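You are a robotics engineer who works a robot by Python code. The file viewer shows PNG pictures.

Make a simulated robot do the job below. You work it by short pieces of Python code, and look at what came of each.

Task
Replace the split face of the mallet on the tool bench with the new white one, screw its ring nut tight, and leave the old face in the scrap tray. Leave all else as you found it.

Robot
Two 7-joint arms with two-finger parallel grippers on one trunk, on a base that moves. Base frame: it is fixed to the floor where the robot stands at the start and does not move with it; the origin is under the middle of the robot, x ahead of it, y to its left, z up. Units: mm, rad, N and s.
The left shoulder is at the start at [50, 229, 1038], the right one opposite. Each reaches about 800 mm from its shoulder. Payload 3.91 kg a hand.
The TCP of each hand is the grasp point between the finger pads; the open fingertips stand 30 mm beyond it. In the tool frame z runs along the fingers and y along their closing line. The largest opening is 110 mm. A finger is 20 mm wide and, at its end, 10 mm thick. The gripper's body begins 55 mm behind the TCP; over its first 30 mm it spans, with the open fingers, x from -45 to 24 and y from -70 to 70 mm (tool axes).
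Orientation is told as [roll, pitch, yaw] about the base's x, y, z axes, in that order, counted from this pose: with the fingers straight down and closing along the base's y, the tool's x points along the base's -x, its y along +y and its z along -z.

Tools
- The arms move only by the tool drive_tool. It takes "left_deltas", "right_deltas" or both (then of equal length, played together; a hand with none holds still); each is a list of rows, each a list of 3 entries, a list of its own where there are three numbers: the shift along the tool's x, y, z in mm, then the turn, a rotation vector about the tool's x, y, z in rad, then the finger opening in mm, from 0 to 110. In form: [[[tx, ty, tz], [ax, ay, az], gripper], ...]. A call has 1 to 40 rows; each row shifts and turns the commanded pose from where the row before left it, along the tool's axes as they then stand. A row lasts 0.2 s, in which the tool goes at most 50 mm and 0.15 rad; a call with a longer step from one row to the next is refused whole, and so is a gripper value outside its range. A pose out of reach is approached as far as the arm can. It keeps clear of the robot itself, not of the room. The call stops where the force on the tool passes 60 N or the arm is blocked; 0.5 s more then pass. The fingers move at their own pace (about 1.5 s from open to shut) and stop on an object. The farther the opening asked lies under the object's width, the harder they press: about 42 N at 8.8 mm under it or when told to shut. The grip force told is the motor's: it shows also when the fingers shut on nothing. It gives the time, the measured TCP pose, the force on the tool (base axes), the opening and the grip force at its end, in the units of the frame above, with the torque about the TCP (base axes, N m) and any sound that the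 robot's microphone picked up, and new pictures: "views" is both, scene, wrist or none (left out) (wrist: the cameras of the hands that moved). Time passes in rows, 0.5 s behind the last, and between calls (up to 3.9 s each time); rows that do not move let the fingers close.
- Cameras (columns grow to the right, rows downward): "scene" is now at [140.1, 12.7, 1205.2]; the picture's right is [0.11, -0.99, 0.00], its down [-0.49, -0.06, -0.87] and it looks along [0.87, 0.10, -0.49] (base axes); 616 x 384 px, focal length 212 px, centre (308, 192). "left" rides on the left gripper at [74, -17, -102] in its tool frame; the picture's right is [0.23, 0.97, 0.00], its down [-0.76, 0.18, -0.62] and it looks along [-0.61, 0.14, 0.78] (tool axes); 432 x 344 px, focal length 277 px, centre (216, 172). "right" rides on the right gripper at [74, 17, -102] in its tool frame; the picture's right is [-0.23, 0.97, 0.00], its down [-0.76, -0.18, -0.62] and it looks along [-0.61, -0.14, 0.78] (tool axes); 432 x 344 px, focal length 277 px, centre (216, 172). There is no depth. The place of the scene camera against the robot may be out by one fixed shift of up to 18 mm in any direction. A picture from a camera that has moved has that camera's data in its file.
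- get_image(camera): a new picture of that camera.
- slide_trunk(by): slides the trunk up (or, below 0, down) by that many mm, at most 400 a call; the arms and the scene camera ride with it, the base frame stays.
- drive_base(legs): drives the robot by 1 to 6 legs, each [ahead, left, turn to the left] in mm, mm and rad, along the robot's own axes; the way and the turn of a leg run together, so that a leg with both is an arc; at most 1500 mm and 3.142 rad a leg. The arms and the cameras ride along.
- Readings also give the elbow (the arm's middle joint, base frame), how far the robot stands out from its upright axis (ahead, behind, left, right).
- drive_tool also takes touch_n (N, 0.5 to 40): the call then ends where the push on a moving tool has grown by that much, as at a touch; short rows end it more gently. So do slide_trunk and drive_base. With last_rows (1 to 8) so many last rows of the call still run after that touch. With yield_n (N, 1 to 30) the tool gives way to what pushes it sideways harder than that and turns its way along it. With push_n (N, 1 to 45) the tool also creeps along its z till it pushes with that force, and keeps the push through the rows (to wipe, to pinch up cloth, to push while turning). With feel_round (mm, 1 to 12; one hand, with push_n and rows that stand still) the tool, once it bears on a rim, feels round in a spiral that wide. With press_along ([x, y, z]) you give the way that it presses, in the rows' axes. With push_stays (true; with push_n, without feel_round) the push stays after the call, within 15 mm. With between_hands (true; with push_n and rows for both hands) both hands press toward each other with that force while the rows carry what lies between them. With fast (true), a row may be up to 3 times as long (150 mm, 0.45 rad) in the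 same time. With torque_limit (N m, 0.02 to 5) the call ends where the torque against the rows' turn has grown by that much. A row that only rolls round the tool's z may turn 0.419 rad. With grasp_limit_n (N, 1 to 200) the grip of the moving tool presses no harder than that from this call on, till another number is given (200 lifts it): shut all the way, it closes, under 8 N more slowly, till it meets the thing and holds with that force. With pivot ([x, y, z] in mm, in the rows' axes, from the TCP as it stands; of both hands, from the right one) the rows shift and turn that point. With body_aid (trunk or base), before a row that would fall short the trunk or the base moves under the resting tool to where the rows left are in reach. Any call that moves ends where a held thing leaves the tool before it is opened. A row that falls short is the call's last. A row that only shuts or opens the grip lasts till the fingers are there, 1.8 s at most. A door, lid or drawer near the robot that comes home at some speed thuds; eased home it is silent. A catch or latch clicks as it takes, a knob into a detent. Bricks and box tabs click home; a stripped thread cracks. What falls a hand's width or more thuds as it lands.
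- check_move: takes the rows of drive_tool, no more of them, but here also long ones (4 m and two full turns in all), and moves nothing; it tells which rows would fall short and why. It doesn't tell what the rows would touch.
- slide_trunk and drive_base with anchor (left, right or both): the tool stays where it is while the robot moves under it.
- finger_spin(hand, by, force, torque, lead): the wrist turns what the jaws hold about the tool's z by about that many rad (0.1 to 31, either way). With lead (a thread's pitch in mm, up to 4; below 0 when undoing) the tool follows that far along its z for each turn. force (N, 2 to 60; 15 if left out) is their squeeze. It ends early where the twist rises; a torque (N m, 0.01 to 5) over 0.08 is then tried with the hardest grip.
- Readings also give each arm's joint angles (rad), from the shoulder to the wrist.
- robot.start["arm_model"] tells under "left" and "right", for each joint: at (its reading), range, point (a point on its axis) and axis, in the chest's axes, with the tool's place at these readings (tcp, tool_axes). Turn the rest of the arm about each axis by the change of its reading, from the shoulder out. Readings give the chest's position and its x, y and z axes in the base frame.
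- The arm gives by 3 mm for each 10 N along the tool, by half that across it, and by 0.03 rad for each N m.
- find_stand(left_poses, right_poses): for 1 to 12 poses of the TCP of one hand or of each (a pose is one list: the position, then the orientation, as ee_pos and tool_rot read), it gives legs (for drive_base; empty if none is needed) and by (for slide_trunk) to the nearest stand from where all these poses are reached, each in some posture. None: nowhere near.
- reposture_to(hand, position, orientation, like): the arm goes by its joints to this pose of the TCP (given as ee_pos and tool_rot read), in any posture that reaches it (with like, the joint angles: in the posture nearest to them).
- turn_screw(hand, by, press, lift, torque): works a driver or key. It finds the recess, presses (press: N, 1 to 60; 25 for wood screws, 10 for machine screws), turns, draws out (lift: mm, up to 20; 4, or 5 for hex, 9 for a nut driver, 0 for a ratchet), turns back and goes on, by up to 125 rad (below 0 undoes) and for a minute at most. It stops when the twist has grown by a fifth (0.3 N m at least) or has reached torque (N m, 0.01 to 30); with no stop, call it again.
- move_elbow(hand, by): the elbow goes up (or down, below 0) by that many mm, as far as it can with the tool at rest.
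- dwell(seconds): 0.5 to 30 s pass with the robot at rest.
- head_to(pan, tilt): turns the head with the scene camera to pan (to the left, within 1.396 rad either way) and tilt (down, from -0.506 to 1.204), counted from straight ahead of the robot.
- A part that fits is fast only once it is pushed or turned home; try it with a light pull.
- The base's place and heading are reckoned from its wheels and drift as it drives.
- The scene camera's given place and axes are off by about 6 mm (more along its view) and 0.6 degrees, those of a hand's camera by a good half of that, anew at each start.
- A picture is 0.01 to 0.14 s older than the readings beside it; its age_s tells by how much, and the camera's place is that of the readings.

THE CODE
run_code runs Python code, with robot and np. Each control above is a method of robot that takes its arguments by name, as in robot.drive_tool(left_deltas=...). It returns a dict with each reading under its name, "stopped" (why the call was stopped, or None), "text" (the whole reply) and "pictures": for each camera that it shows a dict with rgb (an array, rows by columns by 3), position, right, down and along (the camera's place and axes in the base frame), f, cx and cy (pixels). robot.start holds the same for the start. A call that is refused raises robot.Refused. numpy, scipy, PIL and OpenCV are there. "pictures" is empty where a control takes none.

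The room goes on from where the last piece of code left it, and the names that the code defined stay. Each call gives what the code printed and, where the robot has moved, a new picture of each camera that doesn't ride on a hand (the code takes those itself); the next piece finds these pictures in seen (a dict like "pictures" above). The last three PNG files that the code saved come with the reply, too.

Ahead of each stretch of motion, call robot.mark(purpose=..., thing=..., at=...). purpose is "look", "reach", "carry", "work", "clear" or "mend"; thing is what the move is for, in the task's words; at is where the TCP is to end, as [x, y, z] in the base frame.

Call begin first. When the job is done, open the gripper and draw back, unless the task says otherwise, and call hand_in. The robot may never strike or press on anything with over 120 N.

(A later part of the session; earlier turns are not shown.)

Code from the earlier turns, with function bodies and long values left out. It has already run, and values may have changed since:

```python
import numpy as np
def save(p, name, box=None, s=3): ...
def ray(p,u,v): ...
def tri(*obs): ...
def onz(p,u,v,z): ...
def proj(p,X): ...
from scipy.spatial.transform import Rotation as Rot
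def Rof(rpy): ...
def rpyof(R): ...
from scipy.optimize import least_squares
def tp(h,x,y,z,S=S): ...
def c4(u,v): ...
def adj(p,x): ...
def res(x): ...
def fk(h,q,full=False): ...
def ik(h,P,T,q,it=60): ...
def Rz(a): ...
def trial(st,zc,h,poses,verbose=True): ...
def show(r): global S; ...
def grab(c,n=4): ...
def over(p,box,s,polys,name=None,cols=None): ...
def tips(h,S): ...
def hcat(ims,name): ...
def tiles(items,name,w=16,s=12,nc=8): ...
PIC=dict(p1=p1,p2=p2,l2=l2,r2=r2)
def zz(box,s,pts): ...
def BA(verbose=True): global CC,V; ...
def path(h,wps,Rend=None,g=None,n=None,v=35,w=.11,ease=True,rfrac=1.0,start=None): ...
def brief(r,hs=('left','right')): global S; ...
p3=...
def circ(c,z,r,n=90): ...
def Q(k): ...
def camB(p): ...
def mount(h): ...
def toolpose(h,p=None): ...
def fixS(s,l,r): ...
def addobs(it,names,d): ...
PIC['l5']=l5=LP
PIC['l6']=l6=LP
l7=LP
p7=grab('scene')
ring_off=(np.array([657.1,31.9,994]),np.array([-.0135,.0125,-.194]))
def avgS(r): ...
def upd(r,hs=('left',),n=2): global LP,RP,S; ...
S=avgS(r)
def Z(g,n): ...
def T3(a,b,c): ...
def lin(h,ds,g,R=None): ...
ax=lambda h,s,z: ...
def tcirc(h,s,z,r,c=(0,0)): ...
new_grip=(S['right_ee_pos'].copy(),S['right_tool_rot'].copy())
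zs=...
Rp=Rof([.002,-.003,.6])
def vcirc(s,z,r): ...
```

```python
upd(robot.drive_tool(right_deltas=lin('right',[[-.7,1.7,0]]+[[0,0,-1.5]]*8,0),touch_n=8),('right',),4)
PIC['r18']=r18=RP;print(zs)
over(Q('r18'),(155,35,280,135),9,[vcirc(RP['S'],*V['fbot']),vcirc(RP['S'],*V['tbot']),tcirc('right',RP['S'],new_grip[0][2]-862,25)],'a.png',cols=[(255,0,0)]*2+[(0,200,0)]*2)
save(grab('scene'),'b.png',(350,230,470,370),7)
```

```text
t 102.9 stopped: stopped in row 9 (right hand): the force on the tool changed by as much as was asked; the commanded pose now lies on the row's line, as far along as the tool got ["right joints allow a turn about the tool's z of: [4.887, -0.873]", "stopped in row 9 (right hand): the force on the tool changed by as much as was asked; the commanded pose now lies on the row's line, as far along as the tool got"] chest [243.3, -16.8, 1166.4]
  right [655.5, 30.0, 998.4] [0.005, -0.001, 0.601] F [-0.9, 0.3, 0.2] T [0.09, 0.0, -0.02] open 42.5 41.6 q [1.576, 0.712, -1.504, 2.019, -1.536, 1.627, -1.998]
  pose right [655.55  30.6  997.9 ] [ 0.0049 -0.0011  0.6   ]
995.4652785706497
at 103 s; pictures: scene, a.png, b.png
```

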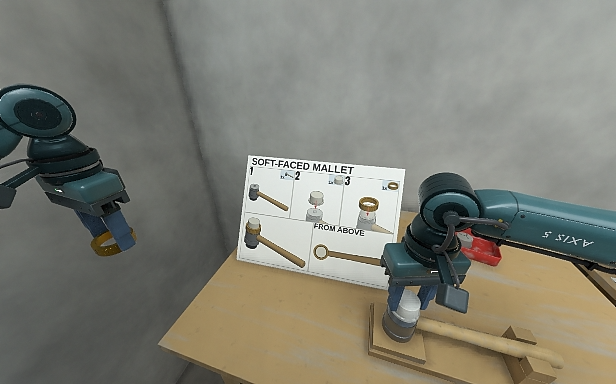

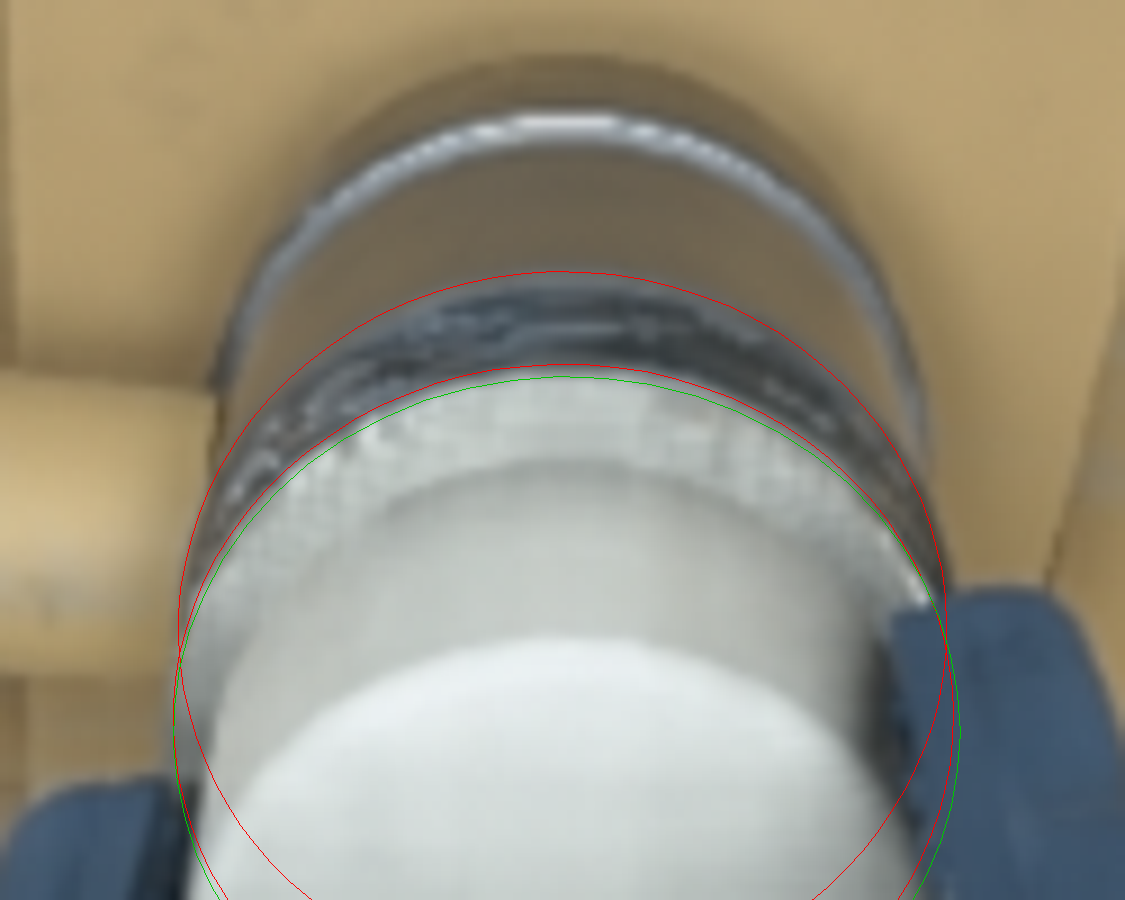

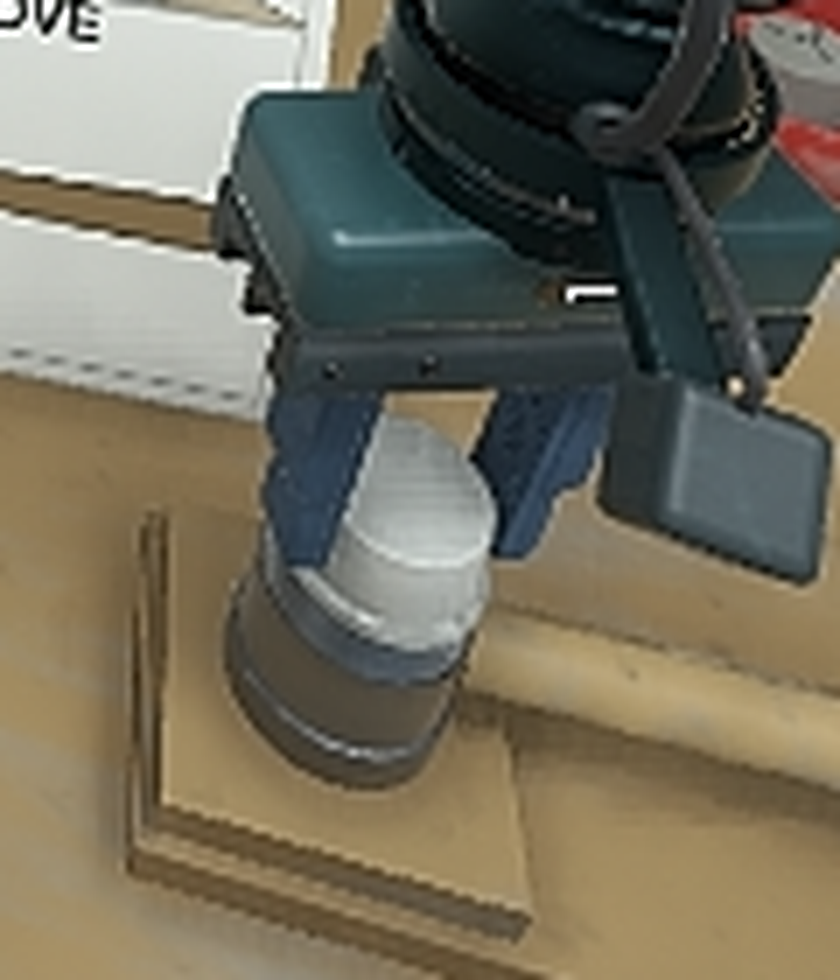

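```python
robot.mark(purpose='work',thing='new white face',at=[655.6,30.6,995])
upd(robot.drive_tool(right_deltas=lin('right',[[0,0,-2.5]]*2,0)),('right',),4)
PIC['r19']=r19=RP
over(Q('r19'),(155,35,280,135),9,[vcirc(RP['S'],*V['fbot']),vcirc(RP['S'],*V['tbot']),tcirc('right',RP['S'],new_grip[0][2]-862,25)],'a.png',cols=[(255,0,0)]*2+[(0,200,0)]*2)
```

```text
t 103.6 stopped: None ["right joints allow a turn about the tool's z of: [4.887, -0.873]"] chest [240.8, -15.6, 1166.6]
  right [655.4, 29.9, 998.3] [0.006, -0.004, 0.599] F [-0.7, 1.1, 10.8] T [-0.05, 0.01, 0.02] open 42.5 41.9 q [1.574, 0.714, -1.504, 2.019, -1.539, 1.625, -2.0]
  pose right [655.51  30.53 997.8 ] [ 0.0055 -0.0039  0.5989]
at 104 s; pictures: scene, a.png
```

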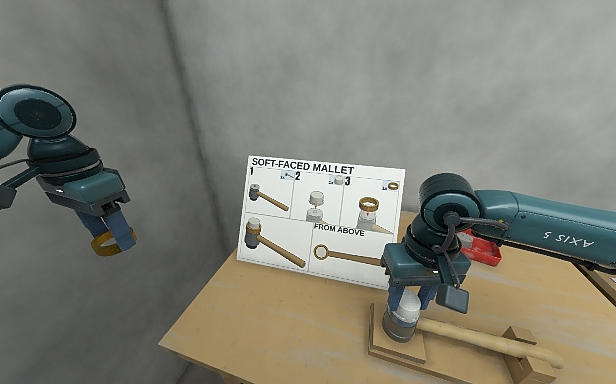

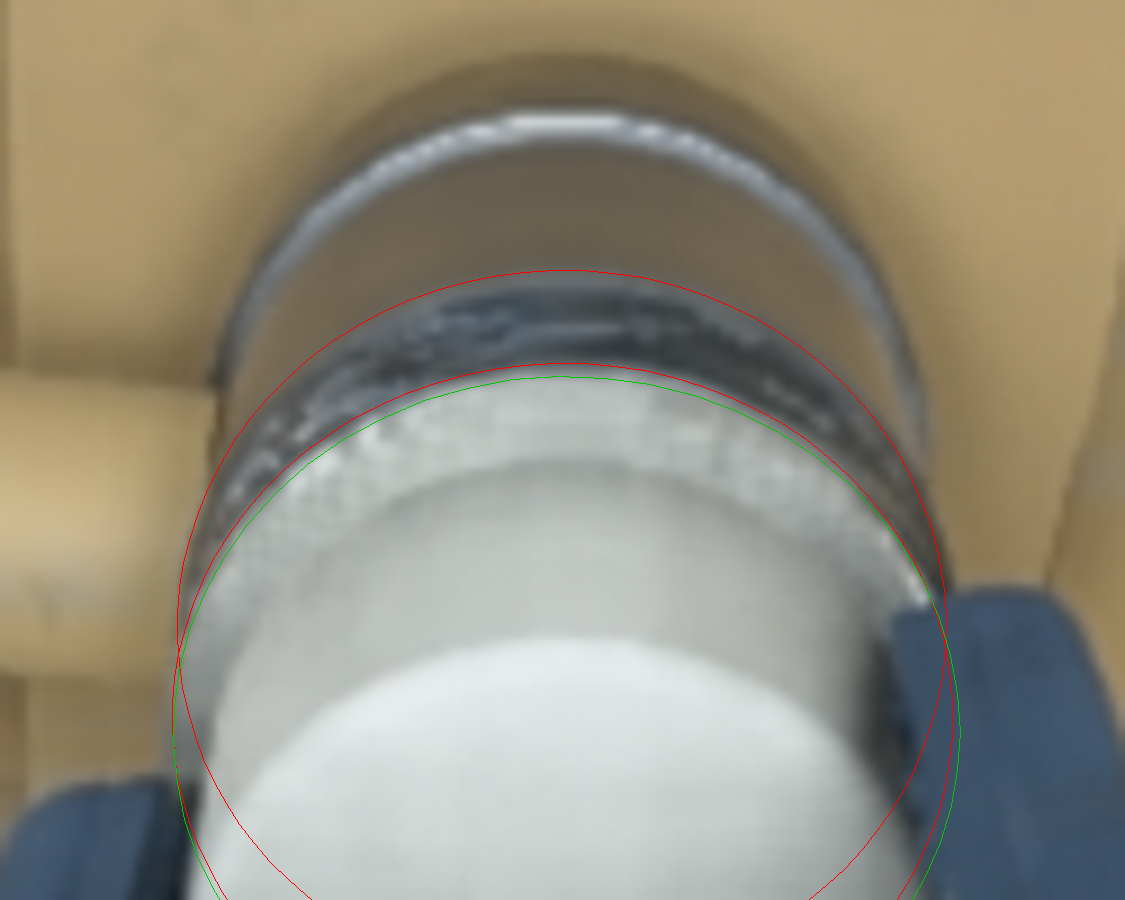

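```python
robot.mark(purpose='clear',thing='new white face',at=[740,-205,1085])
upd(robot.drive_tool(right_deltas=lin('right',[[0,0,4]],0)+Z(62,1)),('right',),4);r20=RP
Rr=path('right',[[657,27,1040],[690,-70,1078],[740,-205,1085]],Rof([0,0,.45]),62,v=36)
Rring=Rof([ring_off[1][0],ring_off[1][1],ring_off[1][2]])
Lr=Z(0,1)+path('left',[[560,240,1095],[645,55,1055],[656.8,31.5,1022]],Rring,0,v=42)
Rr+=Z(62,len(Lr)-len(Rr))
c=robot.check_move(left_deltas=Lr,right_deltas=Rr)['text'];print(c)
if c.startswith('every'):
    robot.mark(purpose='carry',thing='ring nut',at=[656.8,31.5,990])
    upd(robot.drive_tool(left_deltas=Lr,right_deltas=Rr),('left','right'),n=4)
    PIC['l21']=l21=LP;PIC['p21']=p21=grab('scene')
    hcat([over(p,(140,40,300,200),5,[]) for p in(l7,l21)],'a.png')
    hcat([over(p,(365,275,440,365),9,[]) for p in(p3,p21)],'b.png')
    hcat([over(p,(140,30,300,190),5,[]) for p in(r19,r20)],'c.png')
```

```text
t 104.3 stopped: None ["right joints allow a turn about the tool's z of: [4.887, -0.873]"] chest [242.8, -14.6, 1166.4]
  right [656.3, 29.3, 997.2] [0.007, 0.005, 0.598] F [0.6, 0.4, -0.5] T [0.03, 0.03, -0.01] open 61.8 0.1 q [1.574, 0.714, -1.503, 2.014, -1.531, 1.63, -2.005]
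  pose right [656.92  30.24 996.92] [0.0072 0.0054 0.5989]
every row is in reach
t 108.0 stopped: None ["left joints allow a turn about the tool's z of: [3.84, -2.094]", "right joints allow a turn about the tool's z of: [5.411, -0.349]"] chest [243.3, -15.4, 1168.8]
  left [655.1, 31.4, 1021.7] [-0.015, 0.013, -0.196] F [0.1, 0.4, -0.5] T [0.01, -0.04, -0.01] open 55.5 40.7 q [1.646, -0.138, -1.522, 1.347, 1.653, -1.623, 0.86]
  right [737.1, -205.1, 1085.5] [0.002, -0.005, 0.455] F [-0.1, -0.5, 0.1] T [0.0, 0.02, 0.0] open 61.8 0.1 q [1.7, 1.382, -1.358, 1.977, -1.41, 1.868, -2.543]
  pose left [ 655.29   31.48 1021.52] [-0.0143  0.0129 -0.1966]
  pose right [ 737.76 -204.01 1085.53] [ 0.0024 -0.0046  0.4553]
at 108 s; pictures: scene, a.png, b.png, c.png
```

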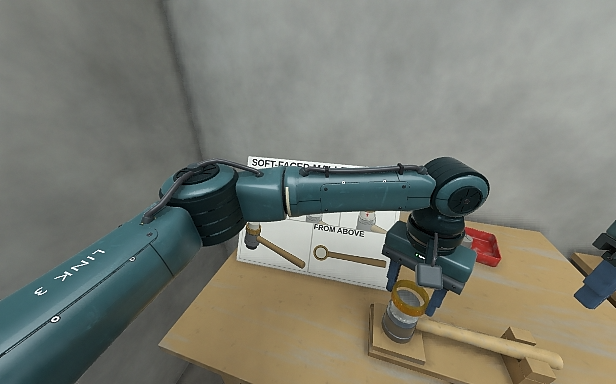

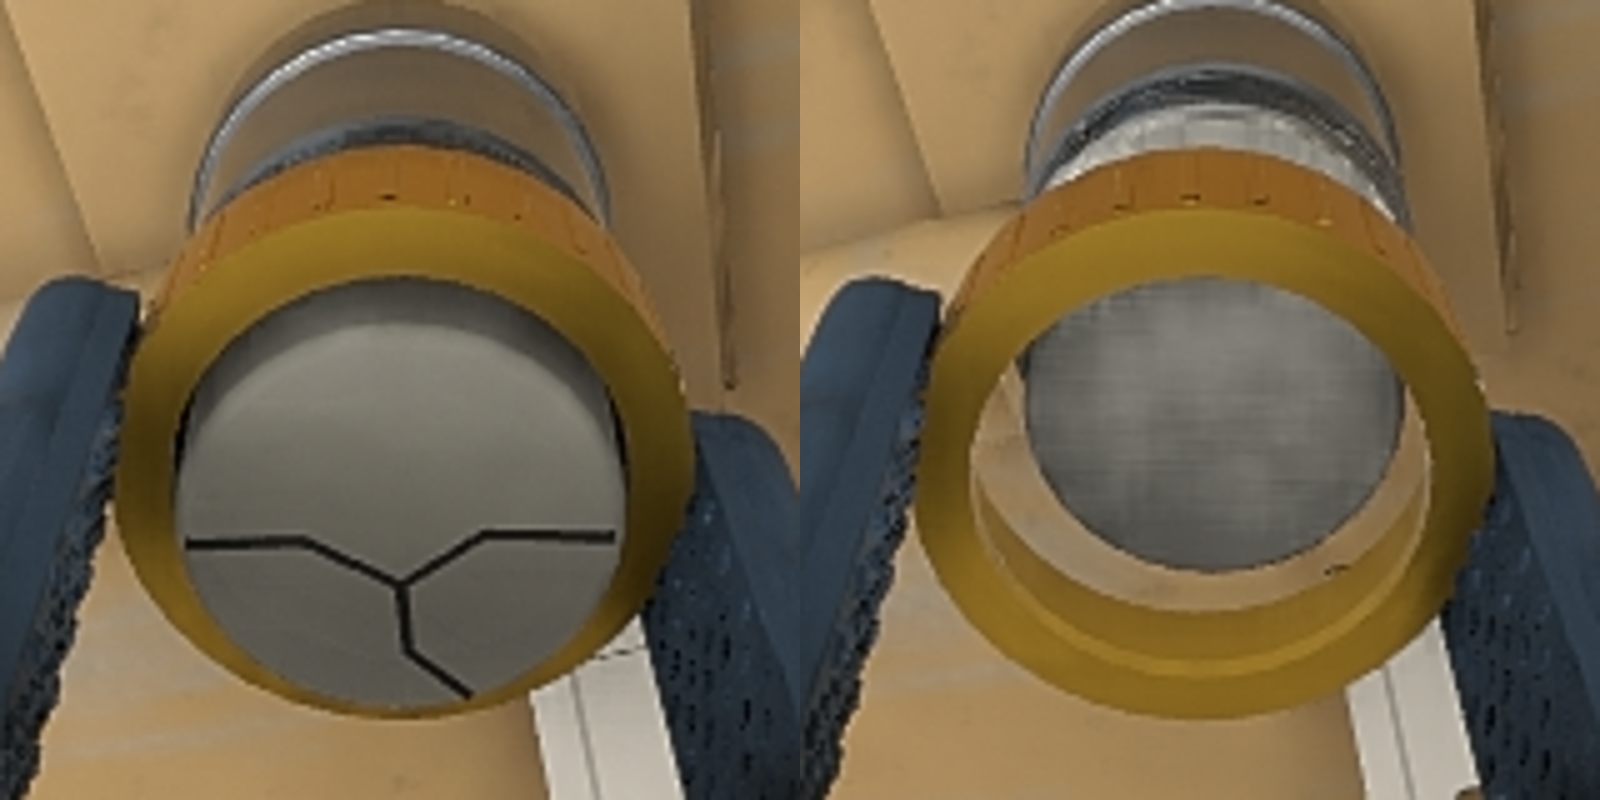

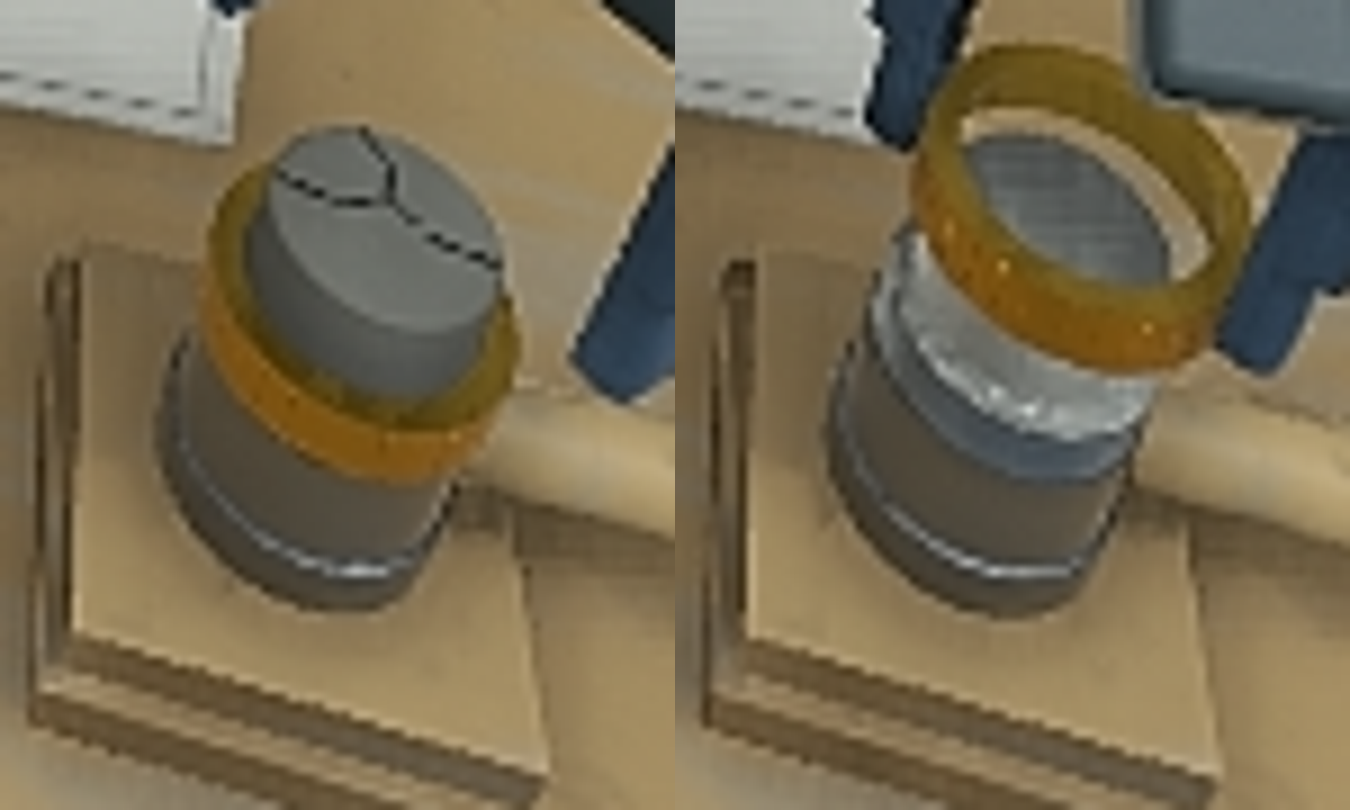

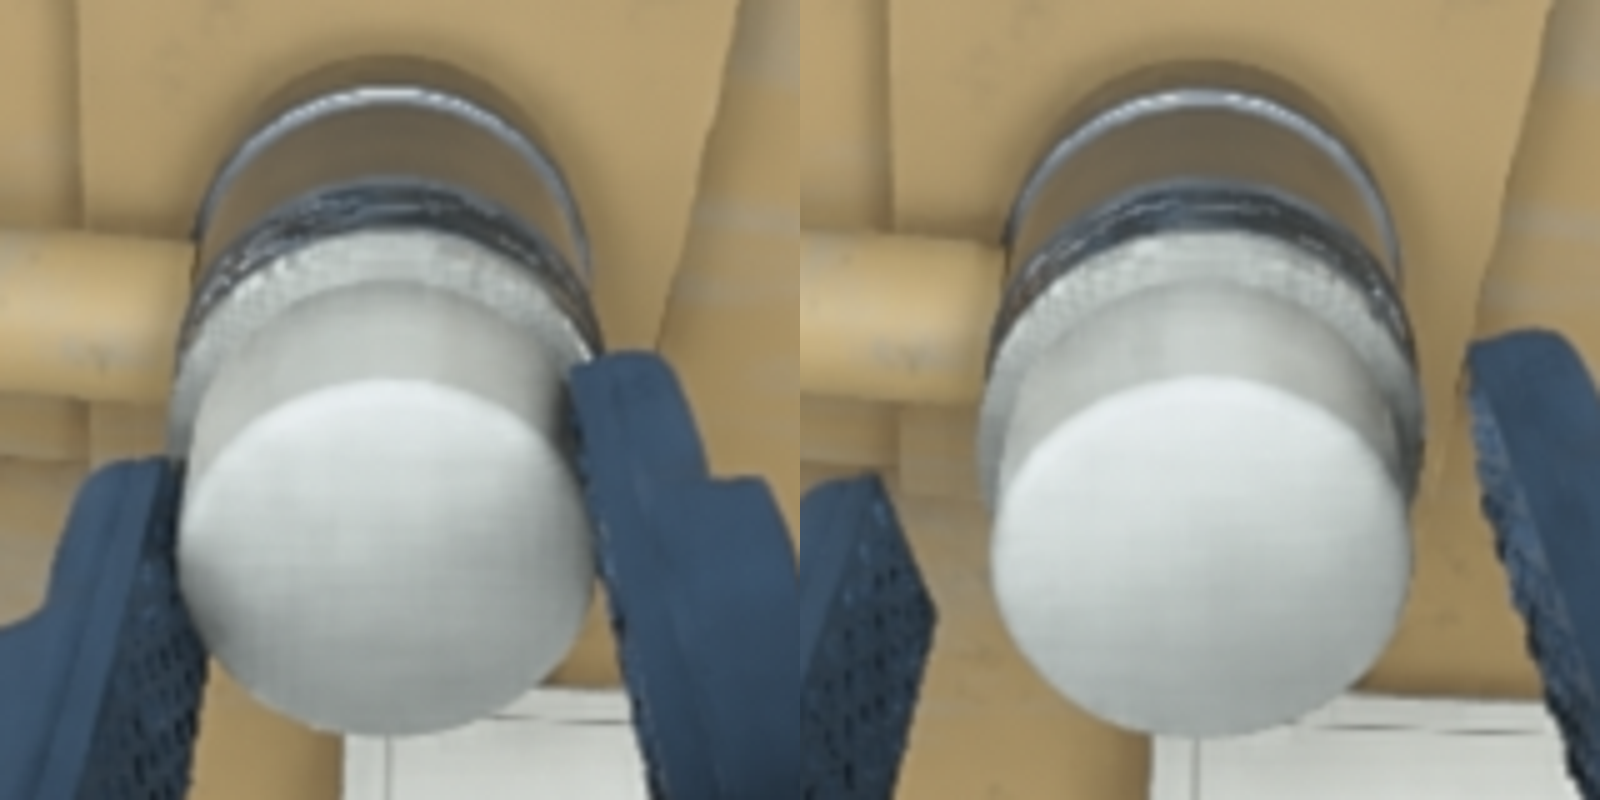

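```python
from scipy.ndimage import map_coordinates,gaussian_filter
def c3(x,r,a):
    R=Rot.from_rotvec([x[3],x[4],0]).as_matrix();return np.array(x[:3])+np.c_[r*np.cos(a),r*np.sin(a),0*a]@R.T
def edges(q,F,x,r,a,sign,w=2.5):
    out=[];ds=np.linspace(-w,w,51)
    for t in a:
        uv=np.array([proj(q,c3(x,r+d,np.array([t])))[0] for d in ds]);f=map_coordinates(F,[uv[:,1]-.5,uv[:,0]-.5],order=3)
        g=np.gradient(f)*sign;i=np.argmax(g);out.append([*uv[i],g[i]])
    return np.array(out)
def plane_r(q,x,uv):
    R=Rot.from_rotvec([x[3],x[4],0]).as_matrix();n=R[:,2]
    D=q['along']+np.outer((uv[:,0]-q['cx'])/q['f'],q['right'])+np.outer((uv[:,1]-q['cy'])/q['f'],q['down'])
    X=q['position']+D*(((x[:3]-q['position'])@n)/(D@n))[:,None];return np.linalg.norm(X-x[:3],axis=1)
def fitring(p,name=None):
    q=adj(p,CC[1]);s=p['S'];I=p['rgb'].astype(float);F=gaussian_filter(1-I[...,2]/(I[...,0]+10),.6)
    x=np.r_[tp('left',0,0,17,s),0,0];y=s['left_tool_rot'][2]+.23
    ai=y+np.linspace(1.9,4.4,30);ao=y+np.r_[np.linspace(-1.2,1.2,30)]
    for w in(3,1.5):
        ei=edges(q,F,x,22.5,ai,1,w);eo=edges(q,F,x,28.6,ao,-1,w)
        F2=gaussian_filter(I[...,1]/(I[...,0]+1),.8);en=edges(q,F2,x,28.6,y+np.linspace(2.3,4,20),-1,w)
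        f=lambda x:np.r_[plane_r(q,x,ei)-x[5],plane_r(q,x,eo)-28.5,plane_r(q,x,en)-28.5]
        so=least_squares(f,np.r_[x[:5],22.5],loss='soft_l1',f_scale=.15);x=so.x
    print('ring',x.round(3),np.abs(so.fun).mean().round(3),'in tool',(Rof(s['left_tool_rot']).T@(x[:3]-s['left_ee_pos'])).round(2))
    return x
xr=fitring(l21);xr7=fitring(l7);xr5=fitring(l5);xr6=fitring(l6)
q=Q('l21')
pts=np.array(zz((140,40),5,[(1025-800,400),(1045-800,480),(1110-800,545),(1215-800,574),(1320-800,545),(1385-800,475),(1405-800,400)]))
so=least_squares(lambda c:plane_r(q,np.r_[c,983.6,0,0],pts)-21.4,[657,31]);print('face',so.x,so.fun.round(2));Fc=so.x
a=np.linspace(0,6.29,90)
over(q,(140,40,300,200),6,[c3(xr,28.5,a),c3(xr,xr[5],a),circ(Fc,983.6,21.4),circ(Fc,*V['fbot']),circ(Fc,*V['tbot'])],'a.png')
print(l21['S']['left_ee_pos'],l21['S']['left_tool_rot'])
```

```text
ring [ 653.845   31.492 1006.123    0.       0.001   22.409] 0.132 in tool [ 1.4  -0.18 15.23]
ring [655.226  31.998 978.136  -0.     -0.008  21.845] 0.123 in tool [ 1.3  -0.16 15.67]
ring [655.886  31.481 965.987   0.024   0.036  21.85 ] 0.423 in tool [ 1.98 -0.2  12.91]
ring [653.824  29.298 965.203   0.002   0.082  21.754] 0.452 in tool [ 2.41 -0.36 13.05]
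face [656.51505947  33.22633797] [-0.2  -0.1  -0.11  0.1   0.1  -0.23 -0.2 ]
[ 655.48727276   31.55615321 1021.33031211] [-0.01366844  0.01285448 -0.19720134]
at 108 s; pictures: a.png
```

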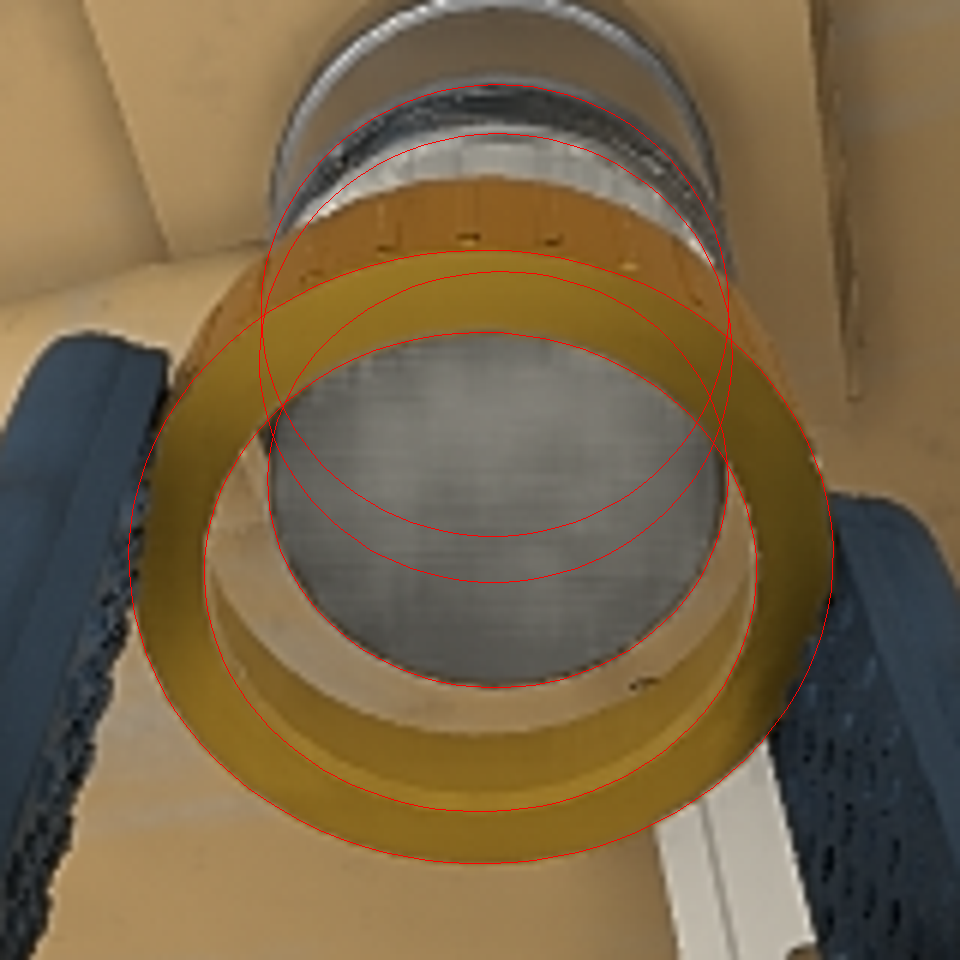

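```python
upd(robot.drive_tool(left_deltas=lin('left',[[1.0,1.1,-3],[0,0,-5],[0,0,-5],[0,0,-3]],0),touch_n=4),n=4)
PIC['l22']=l22=LP
def ringview(p,name,box=(140,40,300,200),s=6):
    q=adj(p,CC[1]);c=tp('left',0.7,-.1,16.4,p['S'])
    over(q,box,s,[circ(c,983.6,21.4),circ(c,*V['tbot']),circ(c,c[2],28.8)],name,cols=[(255,0,0)]*2+[(0,200,0)]);print('ring top',c.round(1))
ringview(l22,'a.png')
```

```text
t 109.1 stopped: None ["left joints allow a turn about the tool's z of: [3.84, -2.094]"] chest [243.4, -15.5, 1168.7]
  left [659.6, 32.1, 1005.1] [-0.013, 0.013, -0.197] F [0.0, 0.3, -0.1] T [-0.03, 0.02, 0.02] open 55.5 41.0 q [1.618, -0.14, -1.541, 1.337, 1.63, -1.602, 0.85]
  pose left [ 658.66   31.19 1005.86] [-0.0129  0.0124 -0.198 ]
ring top [656.8  30.1 990.2]
at 109 s; pictures: scene, a.png
```

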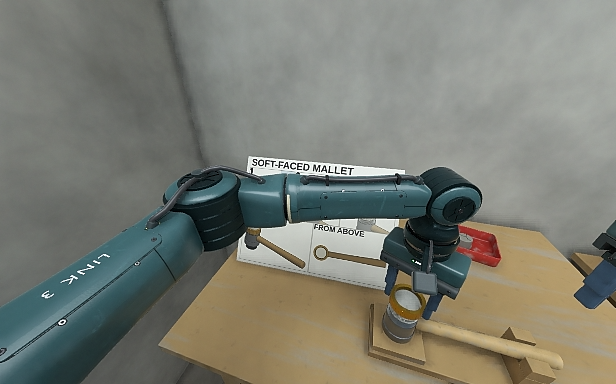

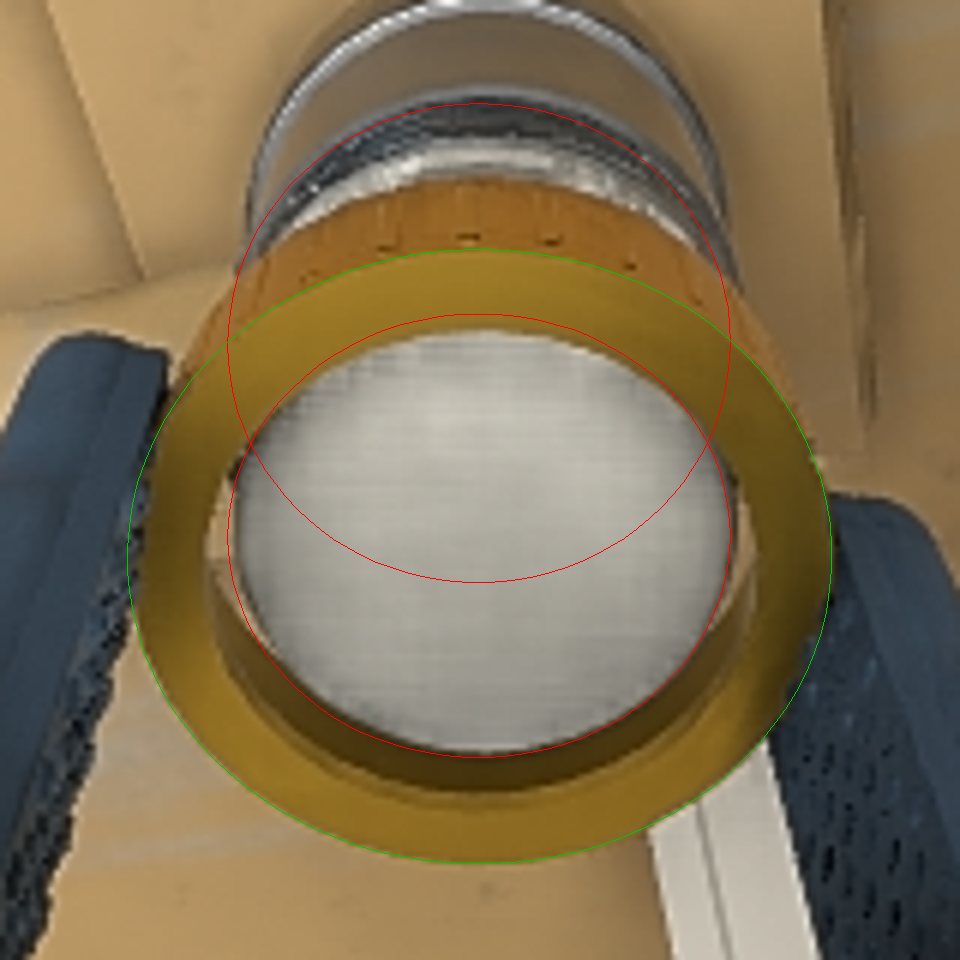

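```python
upd(robot.drive_tool(left_deltas=lin('left',[[-1.0,.7,-2]]+[[0,0,-3]]*3+[[0,0,-2]]*7,0),touch_n=5),n=4)
PIC['l23']=l23=LP;ringview(l23,'a.png');p23=grab('scene')
hcat([over(p,(365,275,440,365),7,[]) for p in(p3,p7,p23)],'b.png')
```

```text
t 111.0 stopped: stopped in row 7 (left hand): the force on the tool changed by as much as was asked; the commanded pose now lies on the row's line, as far along as the tool got ["left joints allow a turn about the tool's z of: [3.84, -2.094]", "stopped in row 7 (left hand): the force on the tool changed by as much as was asked; the commanded pose now lies on the row's line, as far along as the tool got"] chest [243.2, -15.5, 1168.7]
  left [658.0, 33.3, 993.8] [-0.013, 0.013, -0.196] F [-1.2, 0.4, 0.7] T [-0.04, 0.04, -0.04] open 55.5 40.8 q [1.597, -0.133, -1.553, 1.349, 1.611, -1.588, 0.853]
  pose left [657.49  32.56 994.05] [-0.0128  0.0126 -0.1962]
ring top [656.   31.7 977.9]
at 111 s; pictures: scene, a.png, b.png
```

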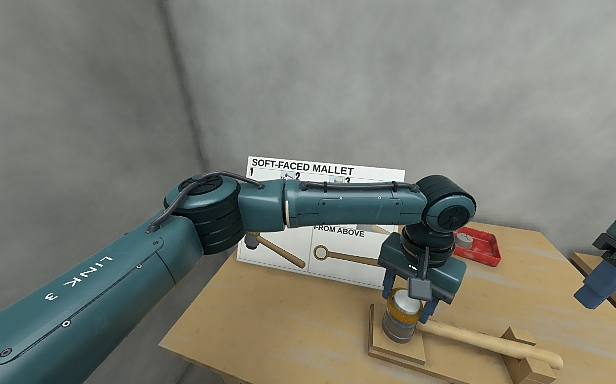

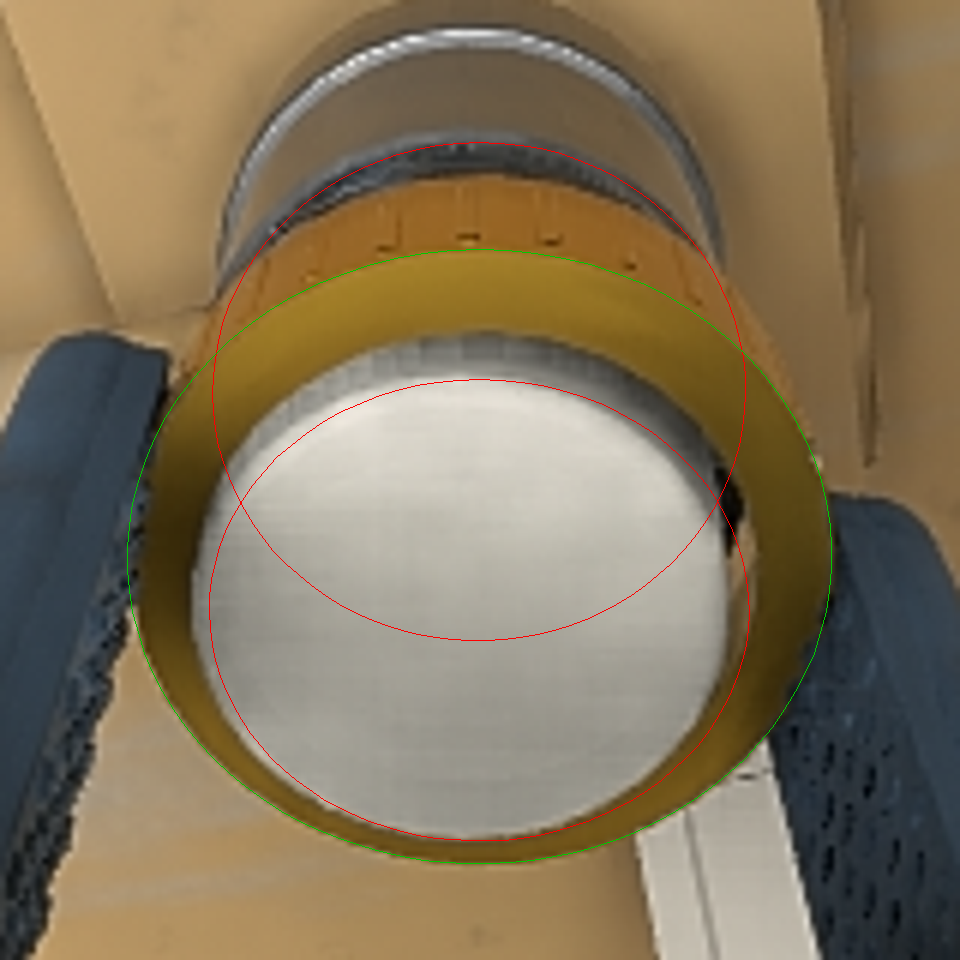

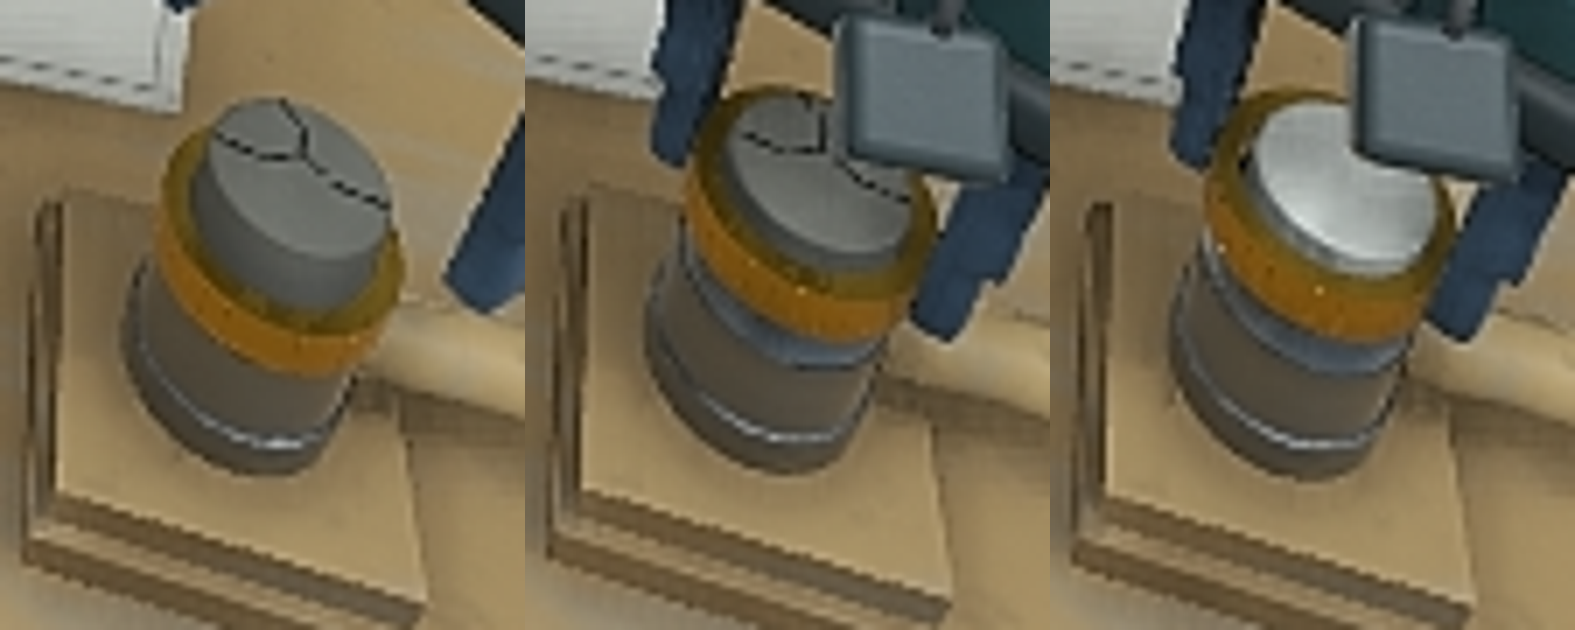

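```python
upd(robot.drive_tool(left_deltas=lin('left',[[-.5,-1.2,0]]+[[0,0,-1.5]]*8,0),touch_n=5),n=4)
PIC['l24']=l24=LP;ringview(l24,'a.png');p24=grab('scene')
hcat([over(p,(365,275,440,365),7,[]) for p in(p3,p7,p24)],'b.png')
```

```text
t 112.4 stopped: stopped in row 5 (left hand): the force on the tool changed by as much as was asked; the commanded pose now lies on the row's line, as far along as the tool got ["left joints allow a turn about the tool's z of: [3.84, -2.094]", "stopped in row 5 (left hand): the force on the tool changed by as much as was asked; the commanded pose now lies on the row's line, as far along as the tool got"] chest [243.3, -15.5, 1168.7]
  left [655.6, 30.5, 994.1] [-0.012, 0.011, -0.198] F [-0.1, -0.3, 1.0] T [0.04, -0.02, 0.03] open 55.5 41.4 q [1.595, -0.136, -1.552, 1.351, 1.609, -1.59, 0.859]
  pose left [656.05  29.87 994.16] [-0.0126  0.0114 -0.1978]
ring top [655.6  29.1 977.8]
at 112 s; pictures: scene, a.png, b.png
```

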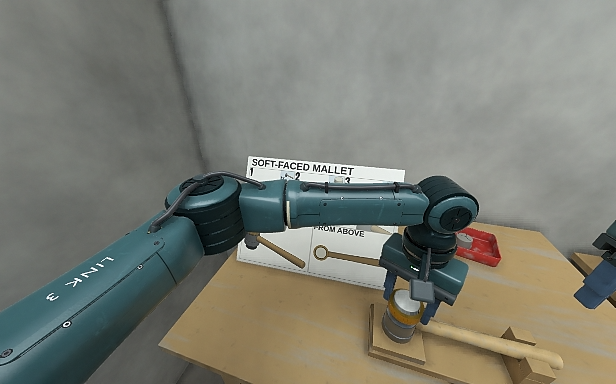

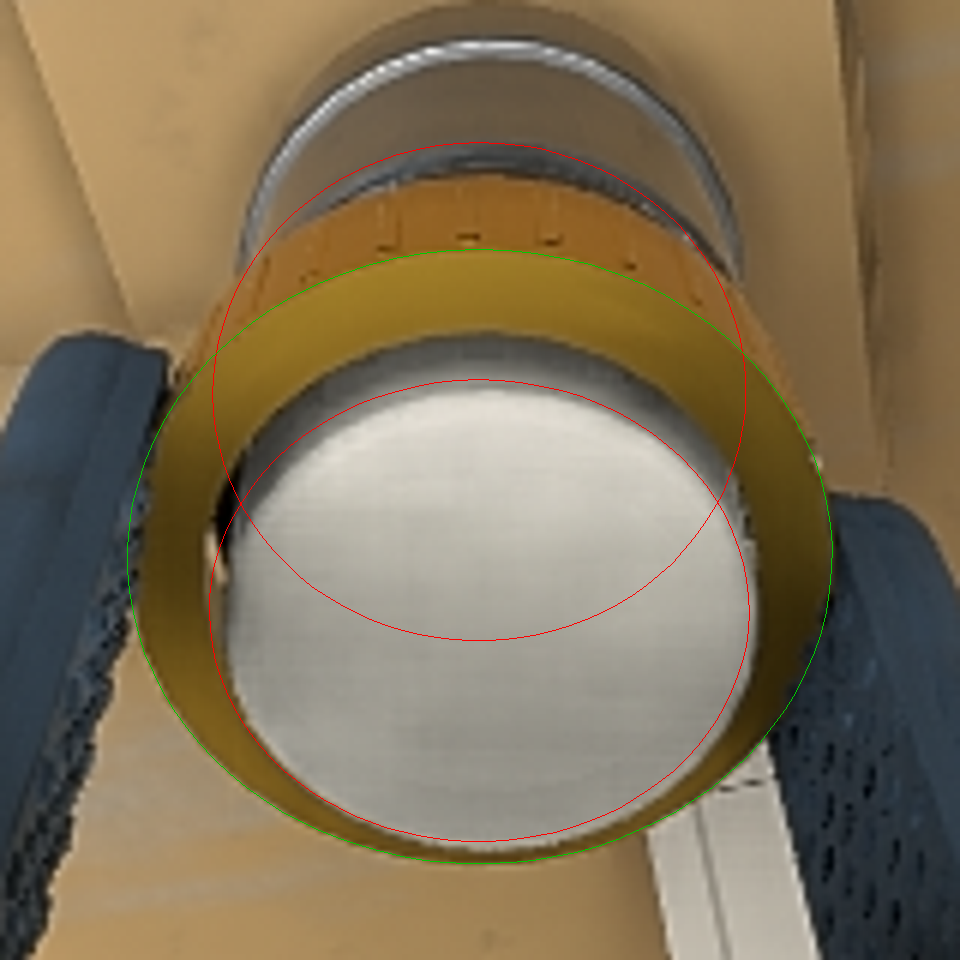

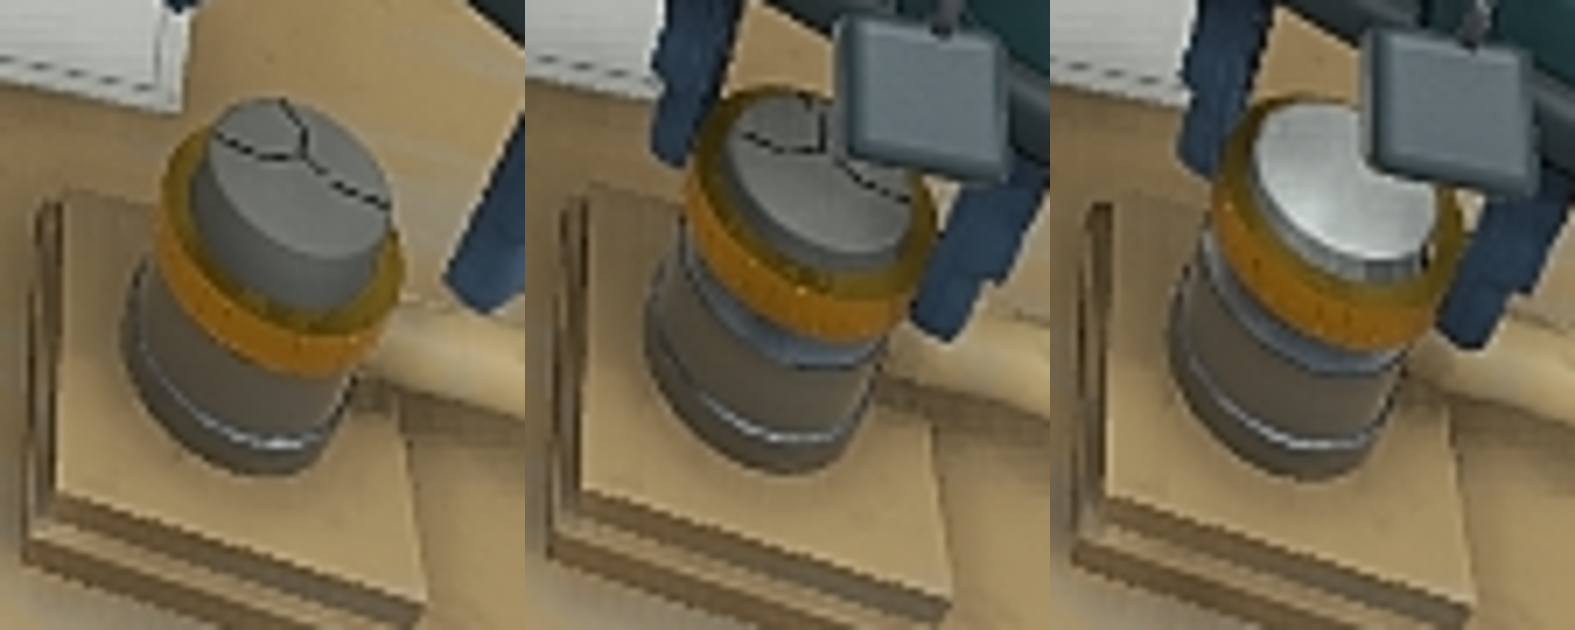

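```python
robot.mark(purpose='work',thing='ring nut',at=[656.8,31.2,981])
upd(robot.drive_tool(left_deltas=lin('left',[[.15,.2,0]]*4,0)+Z(0,3),push_n=4),n=4)
PIC['l25']=l25=LP;ringview(l25,'a.png');p25=grab('scene')
hcat([over(p,(365,275,440,365),7,[]) for p in(p3,p7,p25)],'b.png')
```

```text
t 114.1 stopped: None ['left_mean force: [-1.33, -1.12, 3.3]', 'right_mean force: [0.02, -0.03, 0.02]', "left joints allow a turn about the tool's z of: [3.84, -2.094]"] chest [243.0, -15.7, 1168.8]
  left [656.1, 31.0, 993.9] [-0.01, 0.014, -0.196] F [-1.4, -1.7, 3.5] T [0.08, 0.03, 0.01] open 55.5 40.8 q [1.595, -0.138, -1.552, 1.346, 1.609, -1.59, 0.855]
  pose left [656.55  31.31 994.27] [-0.0118  0.0133 -0.1969]
ring top [656.1  31.5 978.3]
at 114 s; pictures: scene, a.png, b.png
```

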